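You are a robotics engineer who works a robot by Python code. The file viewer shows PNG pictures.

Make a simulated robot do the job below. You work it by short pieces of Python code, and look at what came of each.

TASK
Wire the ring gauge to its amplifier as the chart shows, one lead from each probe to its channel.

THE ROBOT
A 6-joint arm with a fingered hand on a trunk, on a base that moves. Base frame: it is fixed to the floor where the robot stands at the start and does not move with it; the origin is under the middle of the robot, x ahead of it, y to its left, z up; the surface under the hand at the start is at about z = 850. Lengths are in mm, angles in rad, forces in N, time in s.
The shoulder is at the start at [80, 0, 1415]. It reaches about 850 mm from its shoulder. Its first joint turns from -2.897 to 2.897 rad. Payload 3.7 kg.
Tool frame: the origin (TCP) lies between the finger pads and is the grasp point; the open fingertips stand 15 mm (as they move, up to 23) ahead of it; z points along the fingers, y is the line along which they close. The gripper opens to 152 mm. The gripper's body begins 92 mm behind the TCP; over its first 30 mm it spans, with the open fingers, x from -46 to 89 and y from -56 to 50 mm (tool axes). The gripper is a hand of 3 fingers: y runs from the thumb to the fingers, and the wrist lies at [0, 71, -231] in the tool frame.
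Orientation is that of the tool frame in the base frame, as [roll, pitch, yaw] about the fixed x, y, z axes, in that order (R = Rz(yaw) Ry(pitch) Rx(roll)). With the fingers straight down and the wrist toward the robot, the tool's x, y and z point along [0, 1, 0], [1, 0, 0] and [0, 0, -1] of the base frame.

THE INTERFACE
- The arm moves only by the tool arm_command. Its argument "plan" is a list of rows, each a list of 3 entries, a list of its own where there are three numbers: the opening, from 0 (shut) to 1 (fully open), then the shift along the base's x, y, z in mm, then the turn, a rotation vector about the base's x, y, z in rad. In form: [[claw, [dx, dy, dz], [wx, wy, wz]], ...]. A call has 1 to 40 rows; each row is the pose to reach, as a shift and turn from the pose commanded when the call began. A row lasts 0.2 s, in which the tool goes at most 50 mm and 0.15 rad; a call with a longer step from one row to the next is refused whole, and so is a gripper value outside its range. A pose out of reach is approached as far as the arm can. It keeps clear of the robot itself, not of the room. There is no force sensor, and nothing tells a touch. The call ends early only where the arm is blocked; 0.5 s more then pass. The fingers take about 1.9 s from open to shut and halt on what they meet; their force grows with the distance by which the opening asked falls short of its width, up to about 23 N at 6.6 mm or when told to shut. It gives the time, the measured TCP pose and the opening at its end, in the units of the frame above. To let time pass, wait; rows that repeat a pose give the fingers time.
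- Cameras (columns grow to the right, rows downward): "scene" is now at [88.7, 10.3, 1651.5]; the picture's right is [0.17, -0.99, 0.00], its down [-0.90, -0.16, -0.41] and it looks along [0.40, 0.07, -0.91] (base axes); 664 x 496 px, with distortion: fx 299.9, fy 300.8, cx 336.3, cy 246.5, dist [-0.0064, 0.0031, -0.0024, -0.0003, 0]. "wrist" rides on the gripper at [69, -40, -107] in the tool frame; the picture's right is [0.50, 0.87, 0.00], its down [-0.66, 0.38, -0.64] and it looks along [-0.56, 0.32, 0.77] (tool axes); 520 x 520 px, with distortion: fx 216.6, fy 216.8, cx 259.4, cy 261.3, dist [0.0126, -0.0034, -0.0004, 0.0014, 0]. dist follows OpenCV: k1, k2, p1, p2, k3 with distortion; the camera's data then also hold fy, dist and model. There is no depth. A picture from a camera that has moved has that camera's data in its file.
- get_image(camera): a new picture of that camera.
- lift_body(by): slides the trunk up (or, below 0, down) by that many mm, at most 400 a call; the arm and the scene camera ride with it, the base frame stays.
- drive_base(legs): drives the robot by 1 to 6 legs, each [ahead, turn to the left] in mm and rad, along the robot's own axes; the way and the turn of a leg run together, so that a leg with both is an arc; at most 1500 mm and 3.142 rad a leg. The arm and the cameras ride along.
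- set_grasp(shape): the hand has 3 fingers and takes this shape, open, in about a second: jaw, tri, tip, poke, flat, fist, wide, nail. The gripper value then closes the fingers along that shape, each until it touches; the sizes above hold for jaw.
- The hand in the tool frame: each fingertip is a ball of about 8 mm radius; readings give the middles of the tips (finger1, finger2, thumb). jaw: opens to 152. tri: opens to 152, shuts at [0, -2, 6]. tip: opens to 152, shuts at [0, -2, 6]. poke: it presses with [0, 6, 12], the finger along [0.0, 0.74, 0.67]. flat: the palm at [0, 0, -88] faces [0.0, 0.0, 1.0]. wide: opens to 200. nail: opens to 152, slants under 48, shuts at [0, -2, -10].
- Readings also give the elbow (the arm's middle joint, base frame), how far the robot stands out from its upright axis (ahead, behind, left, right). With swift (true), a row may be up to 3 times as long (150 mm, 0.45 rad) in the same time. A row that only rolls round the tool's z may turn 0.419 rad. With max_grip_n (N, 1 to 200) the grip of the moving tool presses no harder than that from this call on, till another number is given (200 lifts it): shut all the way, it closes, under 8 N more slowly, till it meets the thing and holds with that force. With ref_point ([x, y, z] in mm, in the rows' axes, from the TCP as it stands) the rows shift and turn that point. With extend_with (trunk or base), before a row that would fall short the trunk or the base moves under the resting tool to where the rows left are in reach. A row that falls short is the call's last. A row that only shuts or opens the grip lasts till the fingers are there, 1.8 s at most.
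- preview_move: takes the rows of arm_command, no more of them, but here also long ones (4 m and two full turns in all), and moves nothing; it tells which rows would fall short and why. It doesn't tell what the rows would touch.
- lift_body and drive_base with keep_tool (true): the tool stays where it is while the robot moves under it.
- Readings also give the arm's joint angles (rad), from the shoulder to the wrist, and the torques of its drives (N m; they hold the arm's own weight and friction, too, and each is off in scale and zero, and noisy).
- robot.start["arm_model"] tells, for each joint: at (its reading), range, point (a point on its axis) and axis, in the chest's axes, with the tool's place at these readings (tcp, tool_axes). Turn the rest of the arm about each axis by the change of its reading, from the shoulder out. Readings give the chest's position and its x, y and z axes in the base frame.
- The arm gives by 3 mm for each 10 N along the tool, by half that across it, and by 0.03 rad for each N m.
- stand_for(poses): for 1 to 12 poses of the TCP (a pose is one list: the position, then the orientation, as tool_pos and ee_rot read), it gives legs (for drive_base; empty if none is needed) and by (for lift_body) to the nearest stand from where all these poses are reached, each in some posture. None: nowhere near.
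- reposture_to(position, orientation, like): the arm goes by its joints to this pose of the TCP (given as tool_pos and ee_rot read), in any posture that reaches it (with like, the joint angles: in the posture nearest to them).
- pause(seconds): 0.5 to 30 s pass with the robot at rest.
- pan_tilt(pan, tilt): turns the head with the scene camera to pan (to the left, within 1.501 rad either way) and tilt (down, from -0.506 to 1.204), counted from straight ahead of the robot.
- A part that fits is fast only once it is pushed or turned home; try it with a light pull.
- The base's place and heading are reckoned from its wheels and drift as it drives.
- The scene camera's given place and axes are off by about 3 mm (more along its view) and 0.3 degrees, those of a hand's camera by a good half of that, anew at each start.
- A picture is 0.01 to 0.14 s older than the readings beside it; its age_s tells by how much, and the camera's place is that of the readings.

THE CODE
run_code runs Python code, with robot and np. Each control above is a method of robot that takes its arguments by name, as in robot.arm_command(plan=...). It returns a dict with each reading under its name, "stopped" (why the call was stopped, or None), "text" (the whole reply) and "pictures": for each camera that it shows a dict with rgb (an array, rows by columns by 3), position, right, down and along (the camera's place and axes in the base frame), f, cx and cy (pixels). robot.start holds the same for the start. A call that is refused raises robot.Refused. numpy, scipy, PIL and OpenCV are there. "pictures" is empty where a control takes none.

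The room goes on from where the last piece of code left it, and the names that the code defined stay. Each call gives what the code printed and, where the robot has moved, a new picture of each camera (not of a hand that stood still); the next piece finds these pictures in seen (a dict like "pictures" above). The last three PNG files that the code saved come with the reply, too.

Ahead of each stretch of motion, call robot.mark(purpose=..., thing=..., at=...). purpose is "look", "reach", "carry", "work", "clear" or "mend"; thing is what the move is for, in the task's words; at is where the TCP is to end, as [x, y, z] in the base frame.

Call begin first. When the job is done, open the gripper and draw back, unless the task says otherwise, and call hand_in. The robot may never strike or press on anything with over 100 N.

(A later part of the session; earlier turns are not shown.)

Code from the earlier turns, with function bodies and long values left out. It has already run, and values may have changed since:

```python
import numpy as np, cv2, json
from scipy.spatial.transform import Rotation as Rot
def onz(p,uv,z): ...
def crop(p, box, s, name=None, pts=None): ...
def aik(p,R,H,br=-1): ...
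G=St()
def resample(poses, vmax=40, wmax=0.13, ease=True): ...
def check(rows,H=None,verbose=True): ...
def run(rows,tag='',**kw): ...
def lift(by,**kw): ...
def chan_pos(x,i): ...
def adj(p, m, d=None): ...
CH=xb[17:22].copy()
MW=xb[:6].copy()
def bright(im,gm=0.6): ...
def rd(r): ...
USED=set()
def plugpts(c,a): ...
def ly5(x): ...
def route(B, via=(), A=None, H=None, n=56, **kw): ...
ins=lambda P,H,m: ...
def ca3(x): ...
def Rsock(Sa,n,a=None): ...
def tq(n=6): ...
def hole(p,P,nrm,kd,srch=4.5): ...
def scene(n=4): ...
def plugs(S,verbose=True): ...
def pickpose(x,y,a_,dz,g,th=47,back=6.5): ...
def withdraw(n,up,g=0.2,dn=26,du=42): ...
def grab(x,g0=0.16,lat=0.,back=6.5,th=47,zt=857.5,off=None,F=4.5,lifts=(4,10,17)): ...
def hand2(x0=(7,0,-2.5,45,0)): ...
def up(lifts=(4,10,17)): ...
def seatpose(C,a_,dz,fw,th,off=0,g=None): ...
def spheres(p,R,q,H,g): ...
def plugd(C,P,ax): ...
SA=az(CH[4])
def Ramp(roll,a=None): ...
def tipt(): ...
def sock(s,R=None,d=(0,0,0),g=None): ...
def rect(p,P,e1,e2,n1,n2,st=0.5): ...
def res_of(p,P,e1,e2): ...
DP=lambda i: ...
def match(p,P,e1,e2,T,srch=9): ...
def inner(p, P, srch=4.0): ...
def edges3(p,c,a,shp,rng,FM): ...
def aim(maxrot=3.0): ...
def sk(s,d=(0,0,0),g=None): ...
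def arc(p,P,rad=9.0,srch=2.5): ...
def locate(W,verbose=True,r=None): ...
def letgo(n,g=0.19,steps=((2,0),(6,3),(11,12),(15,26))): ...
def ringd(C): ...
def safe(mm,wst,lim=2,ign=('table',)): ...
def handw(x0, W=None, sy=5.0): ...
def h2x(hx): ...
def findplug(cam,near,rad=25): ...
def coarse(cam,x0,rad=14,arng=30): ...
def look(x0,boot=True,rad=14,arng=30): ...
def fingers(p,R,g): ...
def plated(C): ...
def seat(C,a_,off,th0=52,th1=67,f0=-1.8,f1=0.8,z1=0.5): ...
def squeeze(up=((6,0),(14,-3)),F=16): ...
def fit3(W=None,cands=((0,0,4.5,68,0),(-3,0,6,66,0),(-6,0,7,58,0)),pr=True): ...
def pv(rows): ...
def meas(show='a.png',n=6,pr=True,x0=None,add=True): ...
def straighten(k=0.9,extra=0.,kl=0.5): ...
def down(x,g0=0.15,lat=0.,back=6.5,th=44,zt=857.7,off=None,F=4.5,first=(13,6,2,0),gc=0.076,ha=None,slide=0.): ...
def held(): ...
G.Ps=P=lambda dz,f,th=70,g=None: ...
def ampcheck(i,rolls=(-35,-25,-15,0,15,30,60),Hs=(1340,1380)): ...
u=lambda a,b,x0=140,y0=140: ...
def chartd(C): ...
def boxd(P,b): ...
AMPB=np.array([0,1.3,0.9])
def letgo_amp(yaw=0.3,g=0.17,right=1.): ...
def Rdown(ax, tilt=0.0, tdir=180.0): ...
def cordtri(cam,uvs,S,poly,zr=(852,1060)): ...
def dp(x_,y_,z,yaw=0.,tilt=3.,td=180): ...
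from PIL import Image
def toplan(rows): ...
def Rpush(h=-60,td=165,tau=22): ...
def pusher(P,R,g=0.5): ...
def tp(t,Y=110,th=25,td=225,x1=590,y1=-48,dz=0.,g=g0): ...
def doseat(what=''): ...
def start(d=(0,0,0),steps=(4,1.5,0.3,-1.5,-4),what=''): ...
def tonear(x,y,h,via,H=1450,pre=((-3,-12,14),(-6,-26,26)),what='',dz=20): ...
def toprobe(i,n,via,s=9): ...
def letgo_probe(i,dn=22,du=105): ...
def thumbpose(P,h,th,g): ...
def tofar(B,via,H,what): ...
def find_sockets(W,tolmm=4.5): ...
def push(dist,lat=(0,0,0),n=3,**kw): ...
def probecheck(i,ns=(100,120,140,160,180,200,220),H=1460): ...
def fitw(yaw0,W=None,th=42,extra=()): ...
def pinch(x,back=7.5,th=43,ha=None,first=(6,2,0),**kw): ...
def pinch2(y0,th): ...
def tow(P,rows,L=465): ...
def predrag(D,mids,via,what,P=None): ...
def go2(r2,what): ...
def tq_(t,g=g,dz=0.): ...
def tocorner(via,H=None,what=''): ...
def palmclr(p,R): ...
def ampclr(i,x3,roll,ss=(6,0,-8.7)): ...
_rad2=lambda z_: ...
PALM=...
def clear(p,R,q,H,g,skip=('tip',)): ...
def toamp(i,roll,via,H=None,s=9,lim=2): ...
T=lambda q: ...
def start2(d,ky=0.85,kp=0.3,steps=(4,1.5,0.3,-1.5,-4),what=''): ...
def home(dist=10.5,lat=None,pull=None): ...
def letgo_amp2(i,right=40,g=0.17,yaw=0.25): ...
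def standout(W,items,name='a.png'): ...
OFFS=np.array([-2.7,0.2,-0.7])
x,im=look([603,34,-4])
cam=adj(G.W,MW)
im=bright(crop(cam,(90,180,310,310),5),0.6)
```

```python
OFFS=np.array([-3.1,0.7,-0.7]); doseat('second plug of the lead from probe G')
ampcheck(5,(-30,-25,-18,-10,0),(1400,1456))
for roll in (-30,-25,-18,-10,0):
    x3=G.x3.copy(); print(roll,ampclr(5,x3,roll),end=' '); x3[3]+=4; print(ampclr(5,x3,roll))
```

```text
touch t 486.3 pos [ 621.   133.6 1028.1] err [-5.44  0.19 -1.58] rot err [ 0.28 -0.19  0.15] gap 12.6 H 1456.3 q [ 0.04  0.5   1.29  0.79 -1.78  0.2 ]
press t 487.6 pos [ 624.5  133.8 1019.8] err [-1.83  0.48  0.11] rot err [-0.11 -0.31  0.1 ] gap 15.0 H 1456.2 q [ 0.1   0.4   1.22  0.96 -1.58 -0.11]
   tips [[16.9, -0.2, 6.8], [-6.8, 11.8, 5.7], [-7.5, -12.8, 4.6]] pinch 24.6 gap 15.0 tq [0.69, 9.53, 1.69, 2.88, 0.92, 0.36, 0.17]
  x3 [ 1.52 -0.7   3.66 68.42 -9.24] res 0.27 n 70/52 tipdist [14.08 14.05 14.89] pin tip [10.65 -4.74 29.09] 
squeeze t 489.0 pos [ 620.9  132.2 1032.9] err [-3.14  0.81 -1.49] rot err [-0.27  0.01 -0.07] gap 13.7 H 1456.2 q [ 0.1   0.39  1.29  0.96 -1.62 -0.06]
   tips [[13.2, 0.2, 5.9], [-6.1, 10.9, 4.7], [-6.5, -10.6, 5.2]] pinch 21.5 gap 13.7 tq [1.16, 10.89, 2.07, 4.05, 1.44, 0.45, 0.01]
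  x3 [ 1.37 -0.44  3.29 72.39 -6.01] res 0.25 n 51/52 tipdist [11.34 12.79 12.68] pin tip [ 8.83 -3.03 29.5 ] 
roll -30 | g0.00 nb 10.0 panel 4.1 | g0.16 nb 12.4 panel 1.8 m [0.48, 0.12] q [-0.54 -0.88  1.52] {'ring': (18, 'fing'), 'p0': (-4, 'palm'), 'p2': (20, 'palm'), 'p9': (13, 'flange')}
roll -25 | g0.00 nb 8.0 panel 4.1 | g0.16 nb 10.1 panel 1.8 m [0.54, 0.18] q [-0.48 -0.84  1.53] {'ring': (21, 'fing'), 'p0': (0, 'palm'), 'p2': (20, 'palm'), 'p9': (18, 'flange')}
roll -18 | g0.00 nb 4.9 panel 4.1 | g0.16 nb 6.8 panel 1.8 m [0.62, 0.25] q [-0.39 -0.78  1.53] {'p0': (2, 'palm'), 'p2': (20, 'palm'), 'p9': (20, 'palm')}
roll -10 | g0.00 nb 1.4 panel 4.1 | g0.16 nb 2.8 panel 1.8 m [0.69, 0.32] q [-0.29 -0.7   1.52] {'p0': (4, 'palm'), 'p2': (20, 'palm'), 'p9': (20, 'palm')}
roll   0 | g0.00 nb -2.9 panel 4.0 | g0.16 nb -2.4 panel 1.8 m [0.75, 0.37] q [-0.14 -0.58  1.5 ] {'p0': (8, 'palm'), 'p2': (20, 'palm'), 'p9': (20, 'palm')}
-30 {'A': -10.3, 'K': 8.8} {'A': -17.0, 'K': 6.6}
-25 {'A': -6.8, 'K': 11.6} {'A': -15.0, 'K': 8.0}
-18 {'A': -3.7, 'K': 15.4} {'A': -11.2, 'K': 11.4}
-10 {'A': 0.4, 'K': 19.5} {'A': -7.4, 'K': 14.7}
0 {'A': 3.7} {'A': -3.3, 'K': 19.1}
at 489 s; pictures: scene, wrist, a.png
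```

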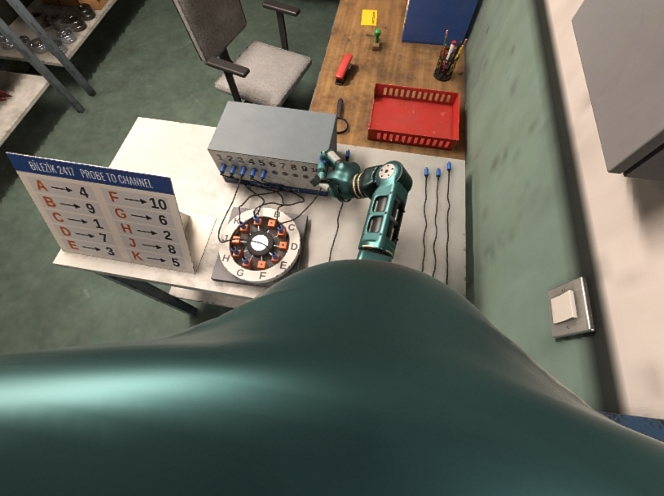

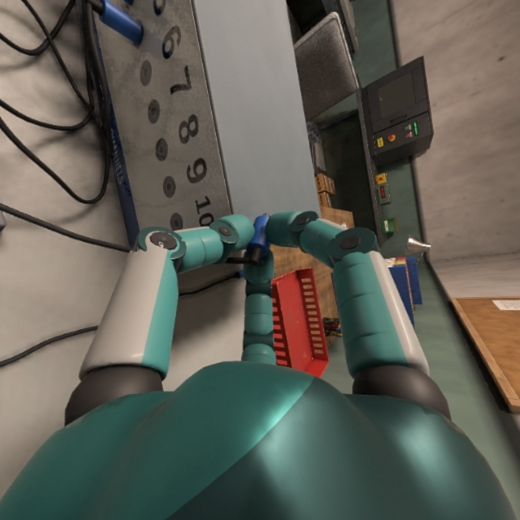

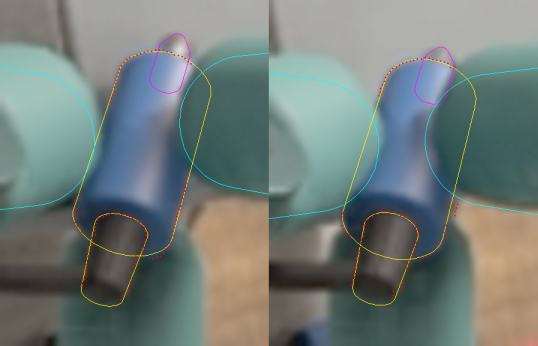

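```python
print(PALM.shape,PALM.min(0),PALM.max(0),SA)
def ampopt(i,x3,roll,pit=0,yaw=0,H=1400):
    c,a=ca3(x3); R=Rot.from_rotvec([0,np.radians(pit),np.radians(yaw)]).as_matrix()@Ramp(roll,a); tp_=plugpts(c,a); out={}
    for s in (8,0,-8.7):
        p=chan_pos(CH,i)+AMPB-SA*s-R@tp_
        for k,v in palmclr(p,R).items(): out[k]=min(out.get(k,99),v)
    p=chan_pos(CH,i)+SA*8.7-R@tp_; q,m=aik(p,R,H); C,r_=fingers(p,R,0)
    nb=min([99]+[(plugd(C,chan_pos(CH,j),-SA)-r_).min() for k,j in USED if k=='c' and j!=i]); pan=(626.6-C[:,0]-r_).min()
    cl={k:v for k,v in clear(p,R,q,H,0).items() if v[0]<15 and v[1]!='palm' and k[0]!='c' and k!='amp'}
    return out,round(nb,1),round(pan,1),round(m,2),cl
x3=G.x3.copy(); x3[3]+=3; x3[4]+=2
for roll in (-30,-20,-12,0,20,40,55,70,85):
    for pit,yaw in ((0,0),(4,0),(4,4),(7,0)):
        print(roll,pit,yaw,ampopt(5,x3,roll,pit,yaw))
```

```text
(864, 3) [ -47.27  -50.   -141.  ] [ 47.27  42.   -88.  ] [1. 0. 0.]
-30 0 0 ({'A': -14.0, 'K': 9.5}, np.float64(10.8), np.float64(4.6), np.float64(0.56), {})
-30 4 0 ({'A': -5.4, 'K': 15.4}, np.float64(9.2), np.float64(3.9), np.float64(0.63), {})
-30 4 4 ({'A': -6.0}, np.float64(11.2), np.float64(4.2), np.float64(0.72), {})
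-30 7 0 ({'A': 1.6}, np.float64(8.0), np.float64(3.3), np.float64(0.66), {})
-20 0 0 ({'A': -9.1, 'K': 13.1}, np.float64(6.8), np.float64(4.6), np.float64(0.66), {})
-20 4 0 ({'A': -0.7, 'K': 19.4}, np.float64(5.1), np.float64(3.8), np.float64(0.72), {})
-20 4 4 ({'A': -0.7}, np.float64(7.2), np.float64(4.0), np.float64(0.8), {})
-20 7 0 ({'A': 6.4}, np.float64(3.9), np.float64(3.2), np.float64(0.76), {})
-12 0 0 ({'A': -5.5, 'K': 16.2}, np.float64(3.3), np.float64(4.6), np.float64(0.72), {})
-12 4 0 ({'A': 2.9}, np.float64(1.6), np.float64(3.8), np.float64(0.78), {})
-12 4 4 ({'A': 3.2}, np.float64(3.8), np.float64(3.9), np.float64(0.85), {})
-12 7 0 ({'A': 10.0}, np.float64(0.5), np.float64(3.1), np.float64(0.82), {})
0 0 0 ({'A': -0.8}, np.float64(-1.9), np.float64(4.6), np.float64(0.77), {})
0 4 0 ({'A': 7.6}, np.float64(-3.5), np.float64(3.8), np.float64(0.84), {})
0 4 4 ({'A': 8.9}, np.float64(-1.5), np.float64(3.7), np.float64(0.89), {})
0 7 0 ({'A': 14.5}, np.float64(-5.5), np.float64(3.1), np.float64(0.88), {})
20 0 0 ({'A': 4.4, 'C': 19.8}, np.float64(-9.5), np.float64(4.6), np.float64(0.75), {})
20 4 0 ({'A': 13.2}, np.float64(-10.5), np.float64(3.8), np.float64(0.84), {})
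20 4 4 ({'A': 16.8}, np.float64(-7.6), np.float64(3.5), np.float64(0.87), {})
20 7 0 ({'A': 19.8}, np.float64(-9.9), np.float64(3.2), np.float64(0.89), {})
40 0 0 ({'A': 8.3, 'C': 14.9}, np.float64(-6.6), np.float64(4.6), np.float64(0.61), {'p2': (10, 'flange')})
40 4 0 ({'A': 15.8}, np.float64(-5.3), np.float64(4.0), np.float64(0.72), {})
40 4 4 ({'C': 15.3}, np.float64(-2.9), np.float64(3.4), np.float64(0.73), {})
40 7 0 ({}, np.float64(-4.2), np.float64(3.4), np.float64(0.79), {})
55 0 0 ({'A': 9.8, 'C': 10.9}, np.float64(-1.5), np.float64(4.6), np.float64(0.23), {'ring': (11, 'fing'), 'p4': (3, 'wrist'), 'p2': (-1, 'flange')})
55 4 0 ({'A': 15.7, 'C': 16.4}, np.float64(0.3), np.float64(4.1), np.float64(0.38), {'p2': (10, 'flange')})
55 4 4 ({'C': 11.3}, np.float64(2.1), np.float64(3.4), np.float64(0.57), {'p2': (7, 'flange')})
55 7 0 ({}, np.float64(1.7), np.float64(3.7), np.float64(0.55), {})
70 0 0 ({'A': 9.6, 'C': 7.0}, np.float64(4.4), np.float64(4.6), np.float64(-0.01), {'ring': (-5, 'wrist'), 'p4': (-4, 'wrist'), 'p2': (-13, 'flange')})
70 4 0 ({'A': 14.1, 'C': 12.4}, np.float64(6.0), np.float64(4.3), np.float64(0.02), {'ring': (13, 'wrist'), 'p4': (0, 'wrist'), 'p2': (-1, 'flange')})
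70 4 4 ({'C': 7.5}, np.float64(7.7), np.float64(3.5), np.float64(0.2), {'ring': (13, 'wrist'), 'p2': (-3, 'flange')})
70 7 0 ({'A': 17.8, 'C': 17.1}, np.float64(7.2), np.float64(4.0), np.float64(0.06), {'p4': (6, 'wrist'), 'p2': (8, 'flange')})
85 0 0 ({'A': 8.0, 'C': 1.6}, np.float64(9.7), np.float64(4.6), np.float64(-0.05), {'table': (11, 'wrist'), 'plate': (-11, 'wrist'), 'ring': (-31, 'wrist'), 'p4': (-13, 'wrist'), 'p2': (-24, 'flange')})
85 4 0 ({'A': 11.4, 'C': 8.1}, np.float64(10.7), np.float64(4.5), np.float64(-0.19), {'plate': (6, 'wrist'), 'ring': (-14, 'wrist'), 'p4': (-10, 'wrist'), 'p2': (-13, 'flange')})
85 4 4 ({'C': 3.5}, np.float64(12.4), np.float64(3.7), np.float64(-0.06), {'plate': (6, 'wrist'), 'ring': (-14, 'wrist'), 'p4': (8, 'wrist'), 'p2': (-14, 'flange')})
85 7 0 ({'A': 14.5, 'C': 13.1}, np.float64(11.3), np.float64(4.4), np.float64(-0.19), {'ring': (-1, 'wrist'), 'p4': (-10, 'wrist'), 'p2': (-4, 'flange')})
at 489 s; pictures: none, as the robot has not moved
```

```python
def toamp2(i,roll,pit,yaw,via,H=None,s=9,lim=2,dx=(3,2)):
    x3=G.x3.copy(); x3[3]+=dx[0]; x3[4]+=dx[1]; c,a=ca3(x3)
    G.S=chan_pos(CH,i); G.Sa=SA; G.Rs=Rot.from_rotvec([0,np.radians(pit),np.radians(yaw)]).as_matrix()@Ramp(roll,a)
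    B=(G.S-SA*s-G.Rs@plugpts(c,a)+AMPB-np.array([-2.5,1.2,0]),G.Rs,G.g); dH=0 if H is None or abs(H-G.H)<12 else round(H-G.H)
    Bh=(B[0]-[0,0,dH],B[1],B[2]); rows=resample(route(Bh,via=via),wmax=0.14); mm,dq,wst=check(rows); safe(mm,wst,lim=lim,ign=('table','amp')); assert wst['amp'][0]>=2 and pv(rows)
    if dH: mm,dq,wst=check([B],H=G.H+dH); safe(mm,wst,lim=lim)
    robot.mark(purpose='carry',thing='plug to channel %d'%(i+1),at=[float(v) for v in B[0]])
    r=run(rows,'to ch')
    if dH: lift(dH)
    rd(G.r); G.TL=G.TL[-1:]; e=meas(); print('palm',palmclr(G.pt,G.Rt)); S=scene(); crop(S,(170,80,480,300),4,'s.png'); return e
print(ampopt(5,x3,-14,5,2))
e=toamp2(5,-14,5,2,[(598,185,1070),(583,260,1060)],H=1400,s=8)
```

```text
({'A': 4.4}, np.float64(3.1), np.float64(3.7), np.float64(0.82), {})
rows 9 margin 0.32 max dq 0.25 q end [-0.72  0.31  1.32 -0.17 -0.82  1.34] {'amp': (18, 'knuck', 0), 'c4': (31, 'knuck', 8), 'p7': (20, 'palm', 5), 'c3': (47, 'fing', 8), 'p4': (20, 'palm', 4), 'p0': (20, 'palm', 8), 'p6': (20, 'palm', 4), 'p2': (20, 'palm', 6), 'p9': (20, 'palm', 7)}
every row is in reach
rows 1 margin 0.91 max dq 0.00 q end [-0.72  0.31  1.32 -0.17 -0.82  1.34] {'amp': (21, 'knuck', 0), 'plate': (47, 'fing', 0), 'ring': (30, 'fing', 0), 'c4': (7, 'knuck', 0), 'c3': (32, 'knuck', 0), 'p0': (5, 'palm', 0), 'p2': (20, 'palm', 0), 'p9': (20, 'palm', 0)}
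to ch t 491.4 pos [ 586.4  292.6 1000.7] err [-3.97  0.13 -3.74] rot err [-0.12 -0.07  0.02] gap 13.1 H 1456.2 q [-0.72  0.3   1.32 -0.17 -0.81  1.35]
lift None [-4.07 -0.77 -3.14] 1400.4 [-0.72  0.3   1.33 -0.17 -0.82  1.34]
   tips [[14.5, -0.1, 5.8], [-6.1, 10.9, 4.7], [-6.5, -10.6, 5.2]] pinch 21.5 gap 13.6 tq [0.53, 9.11, 1.95, 3.9, 0.04, 0.9, 0.11]
  x3 [ 1.47 -0.2   3.55 75.85 -4.83] res 0.33 n 50/50 tipdist [12.05 12.85 12.97] pin tip [ 7.57 -2.3  30.2 ] 
  locate c5 c7 c8 c9 arc 0 sd [0.41 0.22 0.27] res 0.8 tool-cmd [-5.16  0.08 -2.61]
  tip-socket [-10.44   0.01  -2.3 ] axis off 6.4 deg [ 0.99  0.05 -0.1 ]
palm {'A': 2.0}
at 493 s; pictures: scene, wrist, a.png, s.png
```

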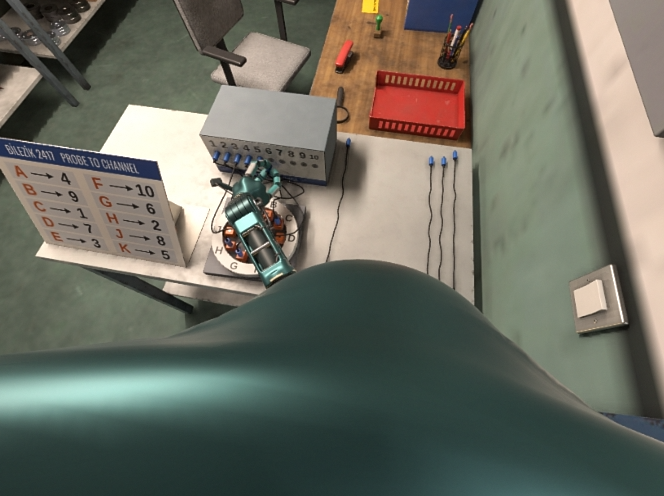

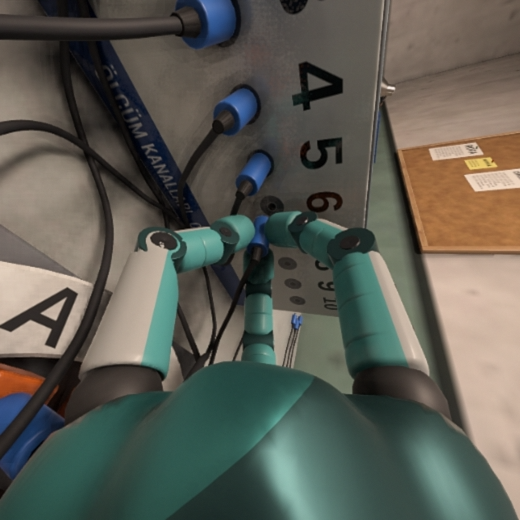

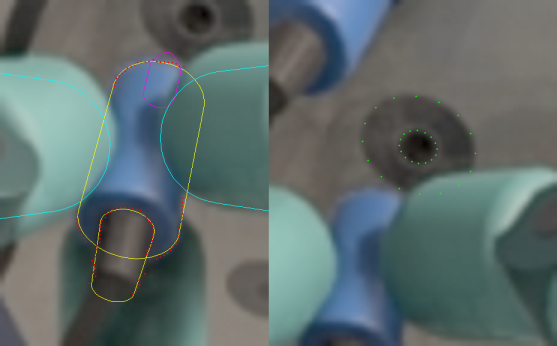

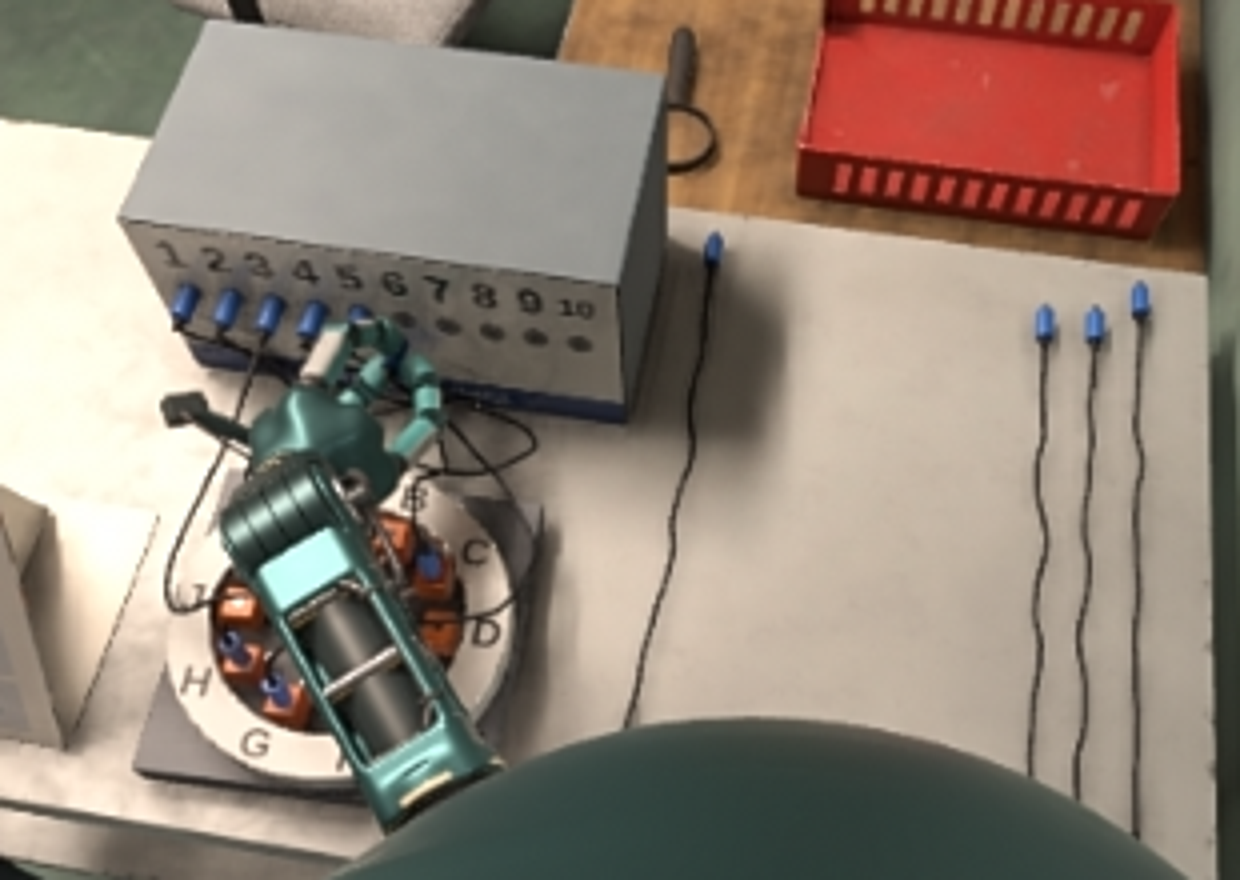

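```python
e=start2(AMPB,ky=0.6,kp=0.1,what='plug into channel 6')
print(palmclr(G.pt,G.Rt))
```

```text
[{'A': 2.8}, {'A': 5.3}, {'A': 6.6}, {'A': 8.6}]
rows 7 margin 0.77 max dq 0.03 q end [-0.7   0.38  1.23 -0.19 -0.78  1.37] {'amp': (1, 'knuck', 6), 'plate': (49, 'fing', 0), 'ring': (33, 'fing', 0), 'c4': (0, 'knuck', 2), 'c3': (21, 'fing', 6), 'p0': (7, 'palm', 0), 'c2': (47, 'fing', 6), 'p2': (20, 'palm', 0), 'p9': (20, 'palm', 0)}
in t 494.5 pos [598.9 294.9 948.5] err [-5.85  0.26 -2.83] rot err [ 0.05 -0.26  0.15] gap 12.5 H 1400.5 q [-0.72  0.35  1.25 -0.21 -0.78  1.39]
   tips [[14.5, -0.1, 5.8], [-5.6, 10.1, 3.9], [-6.5, -10.6, 5.2]] pinch 20.7 gap 12.5 tq [2.97, 9.85, 2.3, 4.4, -0.23, 1.04, 0.07]
  x3 [ 1.57 -0.61  3.14 75.25 -4.07] res 0.31 n 46/46 tipdist [12.16 12.91 12.66] pin tip [ 7.82 -2.36 29.77] 
  locate c8 c9 arc 23 sd [0.42 0.21 0.28] res 7.6 tool-cmd [-7.69  0.64 -3.23]
  tip-socket [1.16 2.06 0.83] axis off 4.1 deg [ 1.    0.01 -0.07]
{'A': 5.4}
at 494 s; pictures: scene, wrist, a.png
```

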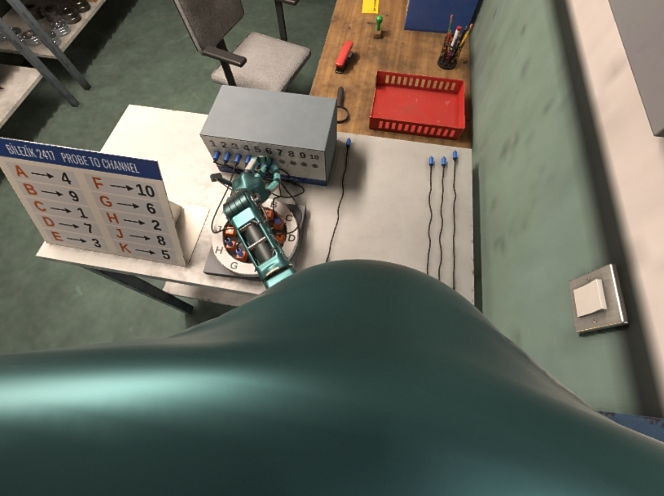

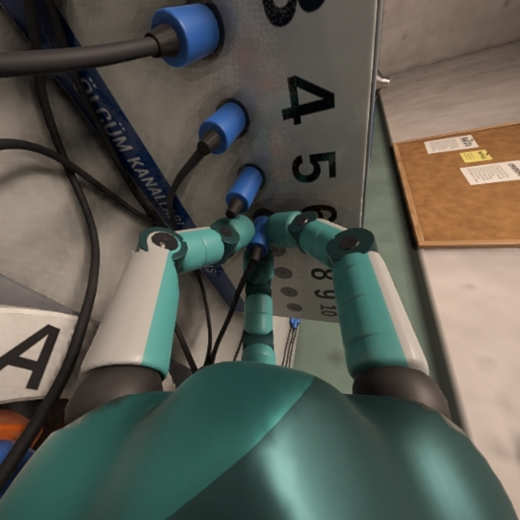

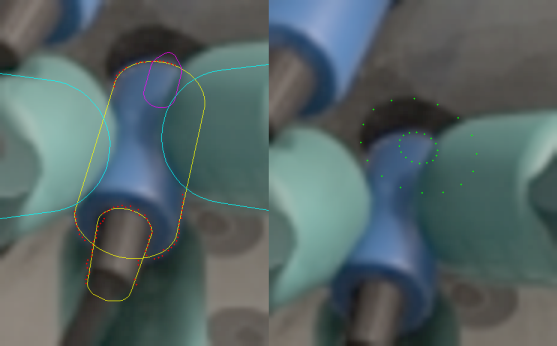

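```python
r=push(4,lat=(0,-1.1,-1.0)); e=meas(); print(palmclr(G.pt,G.Rt))
```

```text
push t 495.4 pos [600.3 294.6 947.7] err [-8.45  1.05 -2.63] rot err [ 0.16 -0.45  0.21] gap 13.2 H 1399.4 q [-0.71  0.35  1.24 -0.21 -0.77  1.38]
   tips [[14.5, -0.1, 5.8], [-5.6, 10.1, 3.9], [-6.5, -10.6, 5.2]] pinch 20.7 gap 13.2 tq [5.28, 10.85, 1.97, 4.0, -0.48, 1.12, 0.11]
  x3 [ 1.47 -0.53  2.43 76.23 -3.64] res 0.45 n 38/52 tipdist [12.41 12.68 12.67] pin tip [ 7.15 -2.05 29.2 ] 
  locate c8 c9 arc 21 sd [0.4  0.2  0.28] res 0.9 tool-cmd [-9.33  1.29 -2.74]
  tip-socket [2.76 1.25 0.04] axis off 4.7 deg [ 1.    0.   -0.08]
{'A': 5.0}
at 495 s; pictures: scene, wrist, a.png
```

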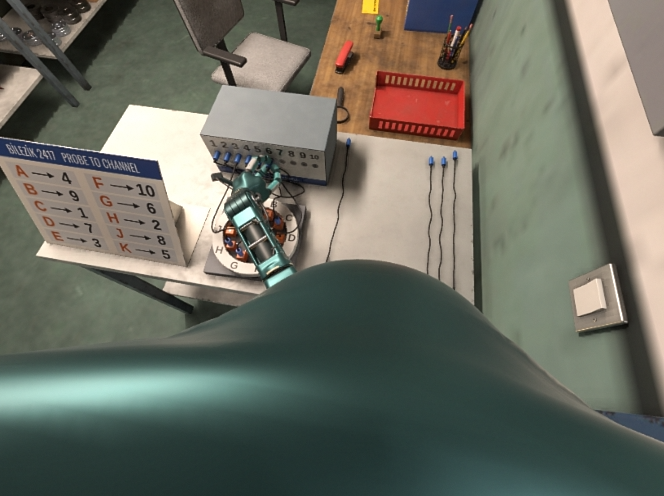

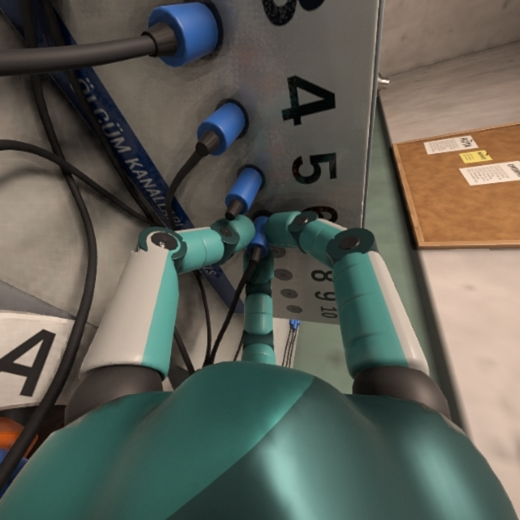

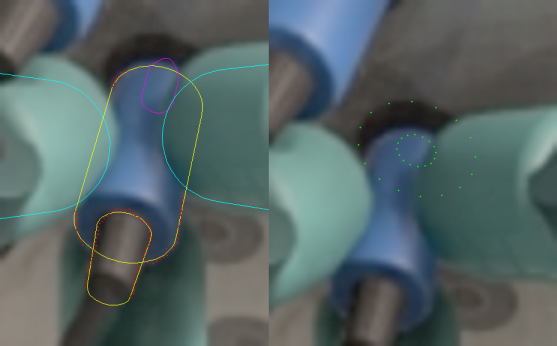

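```python
r=push(5,lat=(0,0.2,-0.3)); e=meas(add=False); print(palmclr(G.pt,G.Rt))
```

```text
push t 496.3 pos [602.5 294.  946.5] err [-11.25   0.23  -3.53] rot err [ 0.06 -0.4   0.21] gap 13.5 H 1400.9 q [-0.71  0.36  1.22 -0.2  -0.77  1.38]
   tips [[13.7, 0.5, 5.7], [-5.6, 10.1, 3.9], [-6.5, -10.6, 5.2]] pinch 20.7 gap 13.5 tq [6.54, 12.12, 2.34, 4.36, -0.7, 1.64, 0.07]
  x3 [ 1.37 -0.57  2.22 75.4  -2.93] res 0.37 n 38/51 tipdist [12.46 12.68 12.55] pin tip [ 7.34 -1.78 28.93] 
  locate c7 c8 c9 arc 20 sd [0.42 0.2  0.28] res 9.5 tool-cmd [-12.49   1.    -3.02]
  tip-socket [ 4.39  1.01 -0.26] axis off 3.8 deg [ 1.   -0.01 -0.07]
{'A': 5.4}
at 496 s; pictures: scene, wrist, a.png
```

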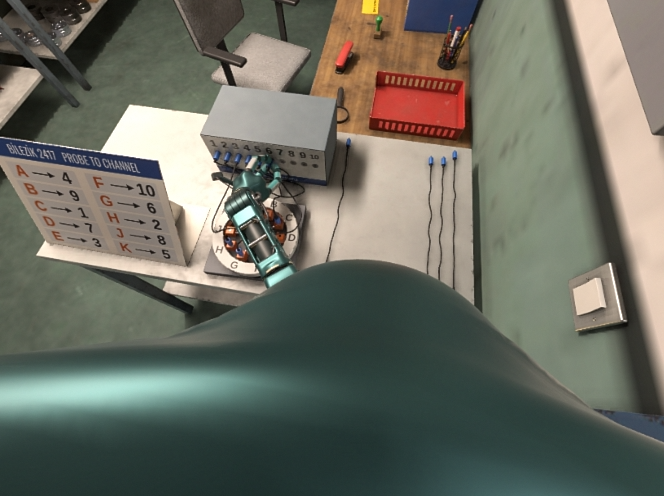

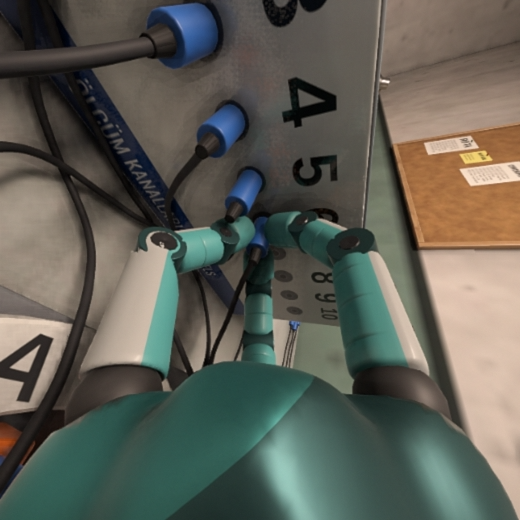

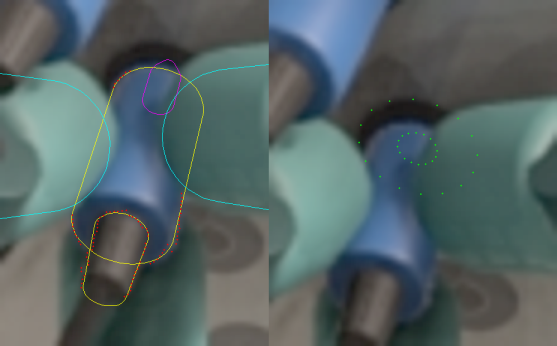

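```python
print(home(5.5,lat=(0,0.2,-1.2),pull=6.5))
```

```text
push t 497.3 pos [607.2 295.3 945.8] err [-12.05   1.31  -3.03] rot err [ 0.06 -0.4   0.21] gap 13.8 H 1399.2 q [-0.7   0.38  1.2  -0.2  -0.75  1.37]
   tips [[13.7, 0.5, 5.7], [-5.6, 10.1, 3.9], [-6.5, -10.6, 5.2]] pinch 20.7 gap 13.8 tq [6.82, 12.75, 1.85, 4.89, -0.73, 1.84, -0.11]
  x3 [ 1.68 -0.7   2.46 70.3  -6.06] res 0.32 n 50/51 tipdist [11.88 12.5  12.61] pin tip [ 9.71 -3.22 28.43] 
  locate c7 c8 c9 arc 0 sd [0.52 0.65 0.36] res 0.9 tool-cmd [-13.89   0.28  -2.61]
  tip-socket [8.82 2.53 0.92] axis off 3.9 deg [1.   0.07 0.01]
  depth 8.8, give 8.7
push t 498.0 pos [604.6 294.9 947.4] err [ 0.58  0.96 -1.43] rot err [ 0.21 -0.47  0.15] gap 13.2 H 1399.8 q [-0.71  0.35  1.24 -0.21 -0.77  1.38]
   tips [[13.4, 0.0, 4.7], [-5.2, 10.4, 4.4], [-6.5, -10.6, 5.2]] pinch 21.0 gap 13.2 tq [-1.06, 7.34, 1.67, 2.76, 0.57, -0.21, 0.39]
  x3 [ 1.76 -0.95  3.66 70.6  -8.15] res 0.32 n 49/49 tipdist [11.87 12.6  12.52] pin tip [10.04 -4.52 29.5 ] 
  locate c7 c8 c9 arc 0 sd [0.52 0.66 0.37] res 1.5 tool-cmd [-0.68  0.45 -2.03]
  tip-socket [7.97 3.83 1.18] axis off 5.8 deg [ 0.99  0.1  -0.01]
  pulled: depth 8.0, give -4.5
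False
at 498 s; pictures: scene, wrist, a.png
```

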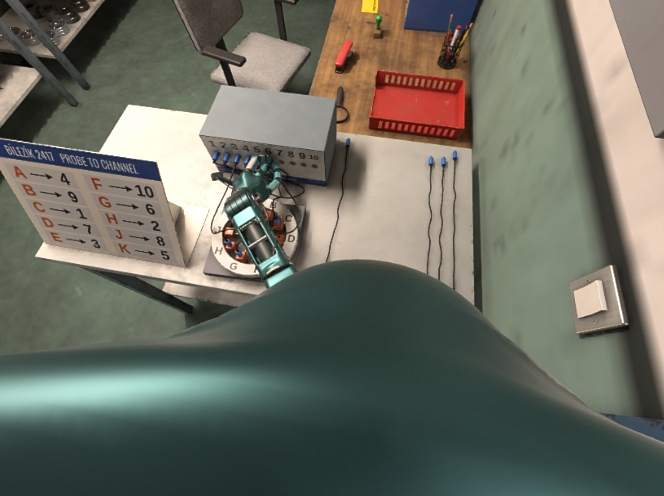

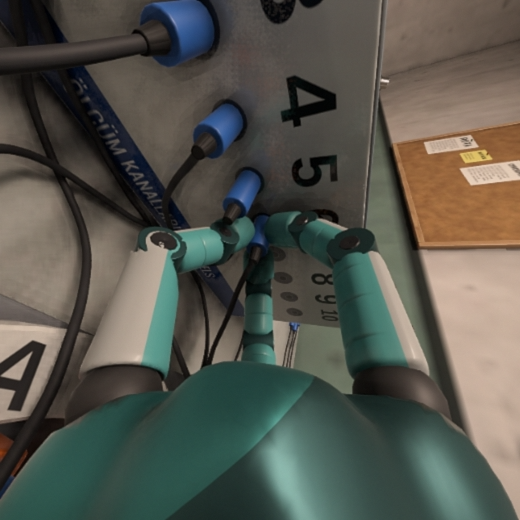

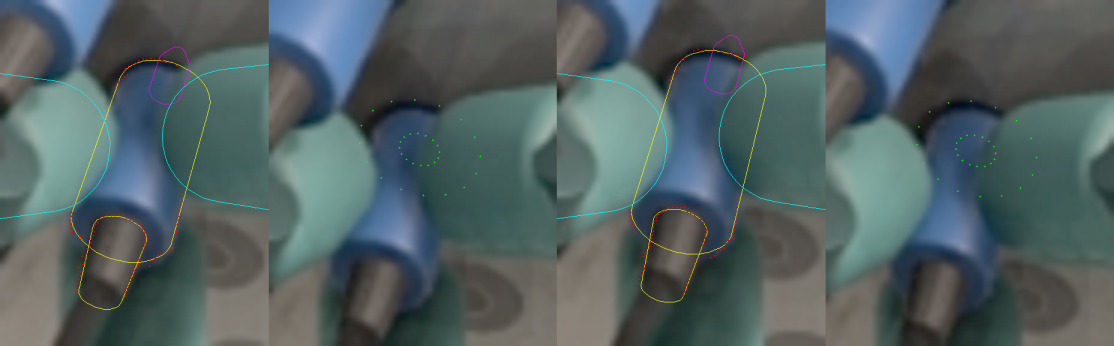

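```python
letgo_amp2(5)
o=standout(G.W,[('c',3),('c',4),('c',5)])
```

```text
rows 7 margin 0.51 max dq 0.14 q end [-0.5   0.3   1.8   0.3  -1.49  0.98] {'amp': (5, 'knuck', 0), 'plate': (49, 'fing', 1), 'ring': (33, 'fing', 2), 'c4': (3, 'knuck', 0), 'p7': (20, 'palm', 3), 'c3': (23, 'fing', 0), 'p4': (20, 'palm', 3), 'p0': (8, 'palm', 0), 'p6': (20, 'palm', 4), 'c5': (9, 'knuck', 0), 'c2': (49, 'fing', 0), 'p2': (20, 'palm', 0), 'p9': (20, 'palm', 0)}
every row is in reach
let go t 500.3 pos [ 567.8  253.7 1018.3] err [-4.22 -0.24 -2.53] rot err [-0.08  0.11  0.14] gap 23.6 H 1399.9 q [-0.5   0.29  1.8   0.29 -1.49  0.98]
at 500 s; pictures: scene, wrist, w.png, s.png, a.png
```

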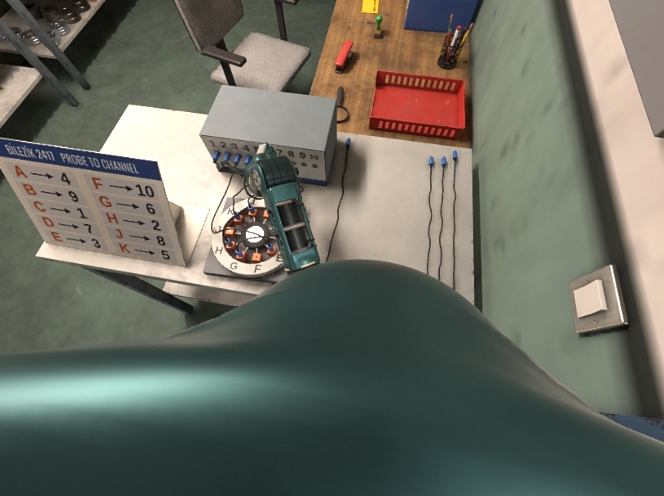

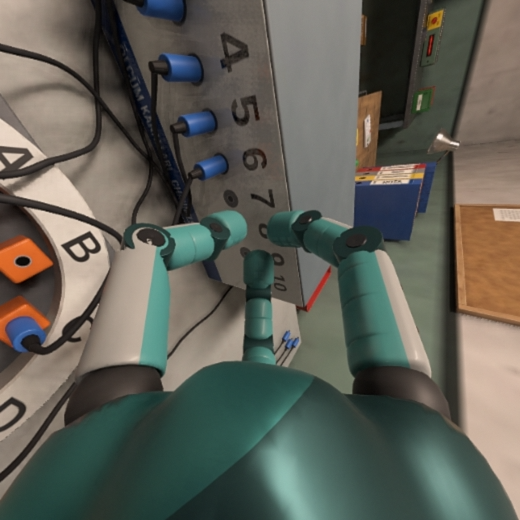

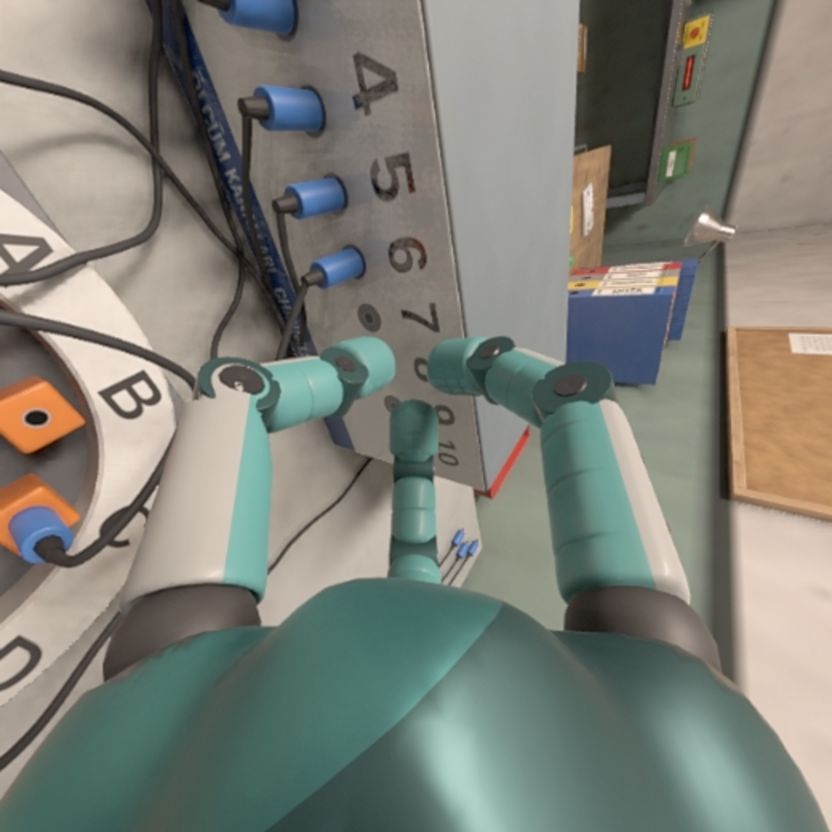

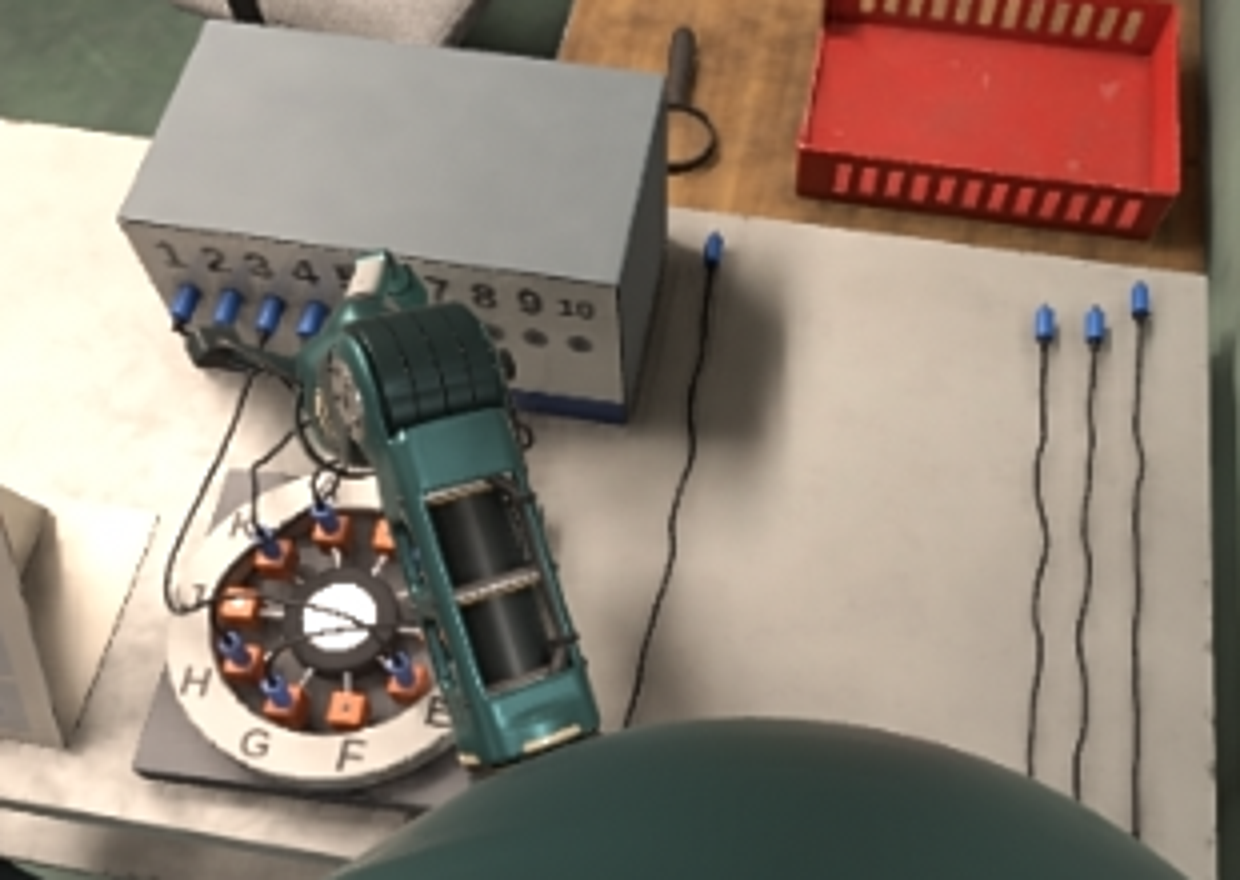

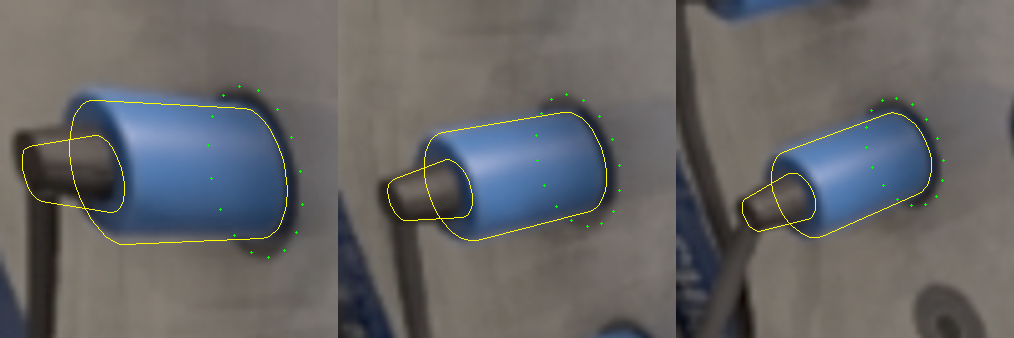

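```python
tonear(335,93,180,via=[(510,200,1095),(420,120,1035)],H=1458,pre=(),what='plug of the lead for probe D',dz=17)
S=scene(); crop(S,(170,80,480,300),4,'s.png')
x,im=look([335,93,180]); Image.fromarray(im).save('a.png')
```

```text
rows 25 margin 0.08 max dq 0.22 q end [-0.37  0.43  0.94 -0.45 -1.89 -1.99] {'table': (17, 'knuck', 24), 'plate': (32, 'fing', 24), 'ring': (31, 'fing', 24), 'p4': (20, 'palm', 0), 'p2': (20, 'palm', 23)}
lift None [-4.22  1.36 -3.63] 1458.4 [-0.5   0.29  1.8   0.29 -1.48  0.99]
every row is in reach
over t 506.9 pos [336.3  93.4 881.4] err [-3.46  0.4  -3.54] rot err [-0.14  0.23  0.1 ] gap 22.7 H 1458.3 q [-0.38  0.43  0.93 -0.44 -1.89 -1.98]
   tips [[20.0, 0.2, 5.8], [-9.5, 16.9, 5.9], [-10.0, -18.1, 7.1]] pinch 35.1 gap 22.7 tq [0.24, 9.67, 1.72, 3.37, -0.19, -0.36, 0.17]
  coarse [335.27  93.93 179.42] lying [335.07  93.99 176.72] res 0.24 n 78 implied-cmd [-3.77  0.93 -3.17]
at 507 s; pictures: scene, wrist, s.png, a.png
```

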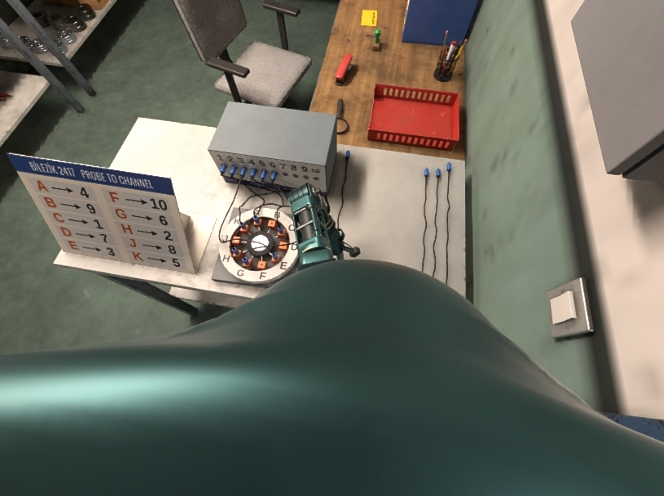

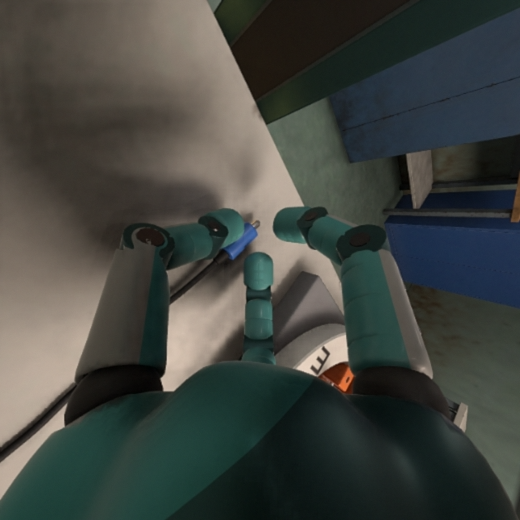

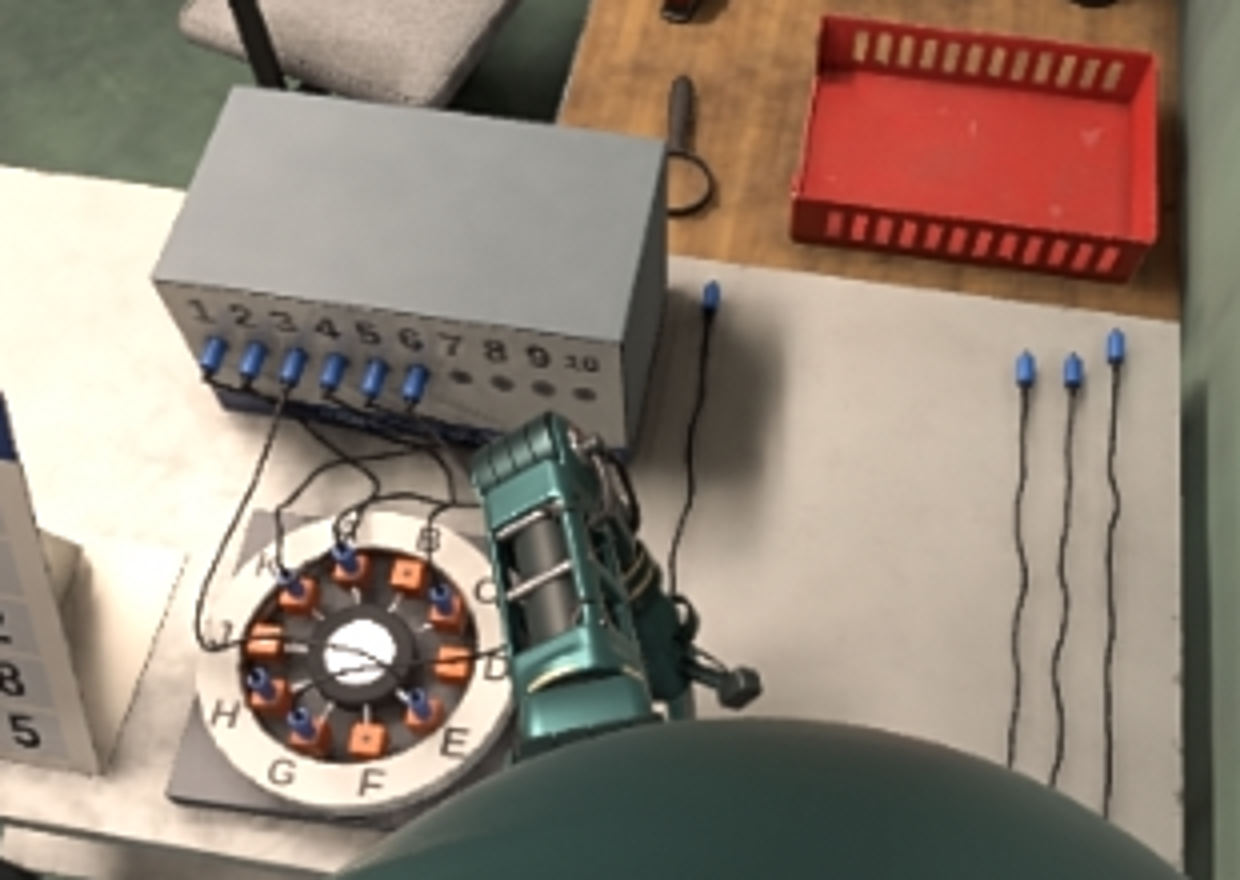

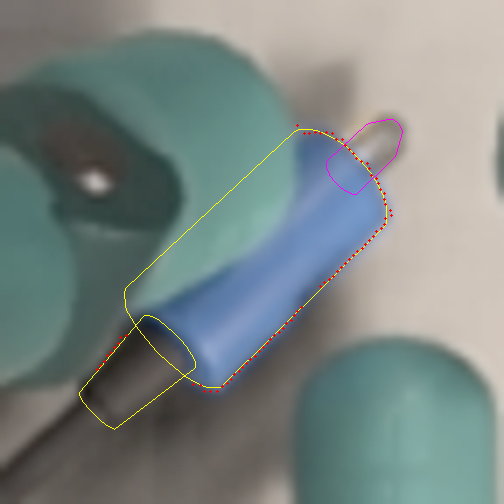

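```python
pinch(x,back=7.8,th=42,ha=177.5,first=(10,5,2,0))
```

```text
pinch t 508.8 pos [342.5  94.  867.4] err [-2.4   1.32 -3.69] rot err [-0.34  0.04  0.11] gap 18.2 H 1458.3 q [-0.37  0.43  0.88 -0.43 -1.83 -1.91]
   tips [[10.0, -0.6, 3.1], [-6.9, 13.9, 5.0], [-7.9, -12.7, 4.3]] pinch 26.7 gap 18.2 tq [0.66, 9.31, 1.58, 3.04, 0.24, 0.15, 0.34]
  x3 [-11.67   0.76  11.01  34.93  -2.81] res 0.18 n 41/30 tipdist [14.82 13.76 13.84] delta -3.5 back 8.3 pin [14.96 -0.84 24.59]
lift t 509.8 pos [340.5  93.4 882.5] err [-4.4   0.72 -5.59] rot err [-0.21 -0.22  0.2 ] gap 15.1 H 1458.3 q [-0.37  0.4   0.99 -0.44 -1.91 -1.95]
   tips [[10.1, -0.4, 4.0], [-6.7, 13.1, 6.0], [-8.0, -13.4, 5.7]] pinch 26.6 gap 15.1 tq [0.11, 9.35, 2.11, 2.88, -0.2, -0.64, 0.11]
  x3 [-11.88   0.11  11.29  38.08  -0.91] res 0.12 n 46/38 tipdist [15.16 13.46 13.73] delta -2.9 back 7.8 pin [13.93 -0.41 26.22]
at 510 s; pictures: scene, wrist, a.png
```

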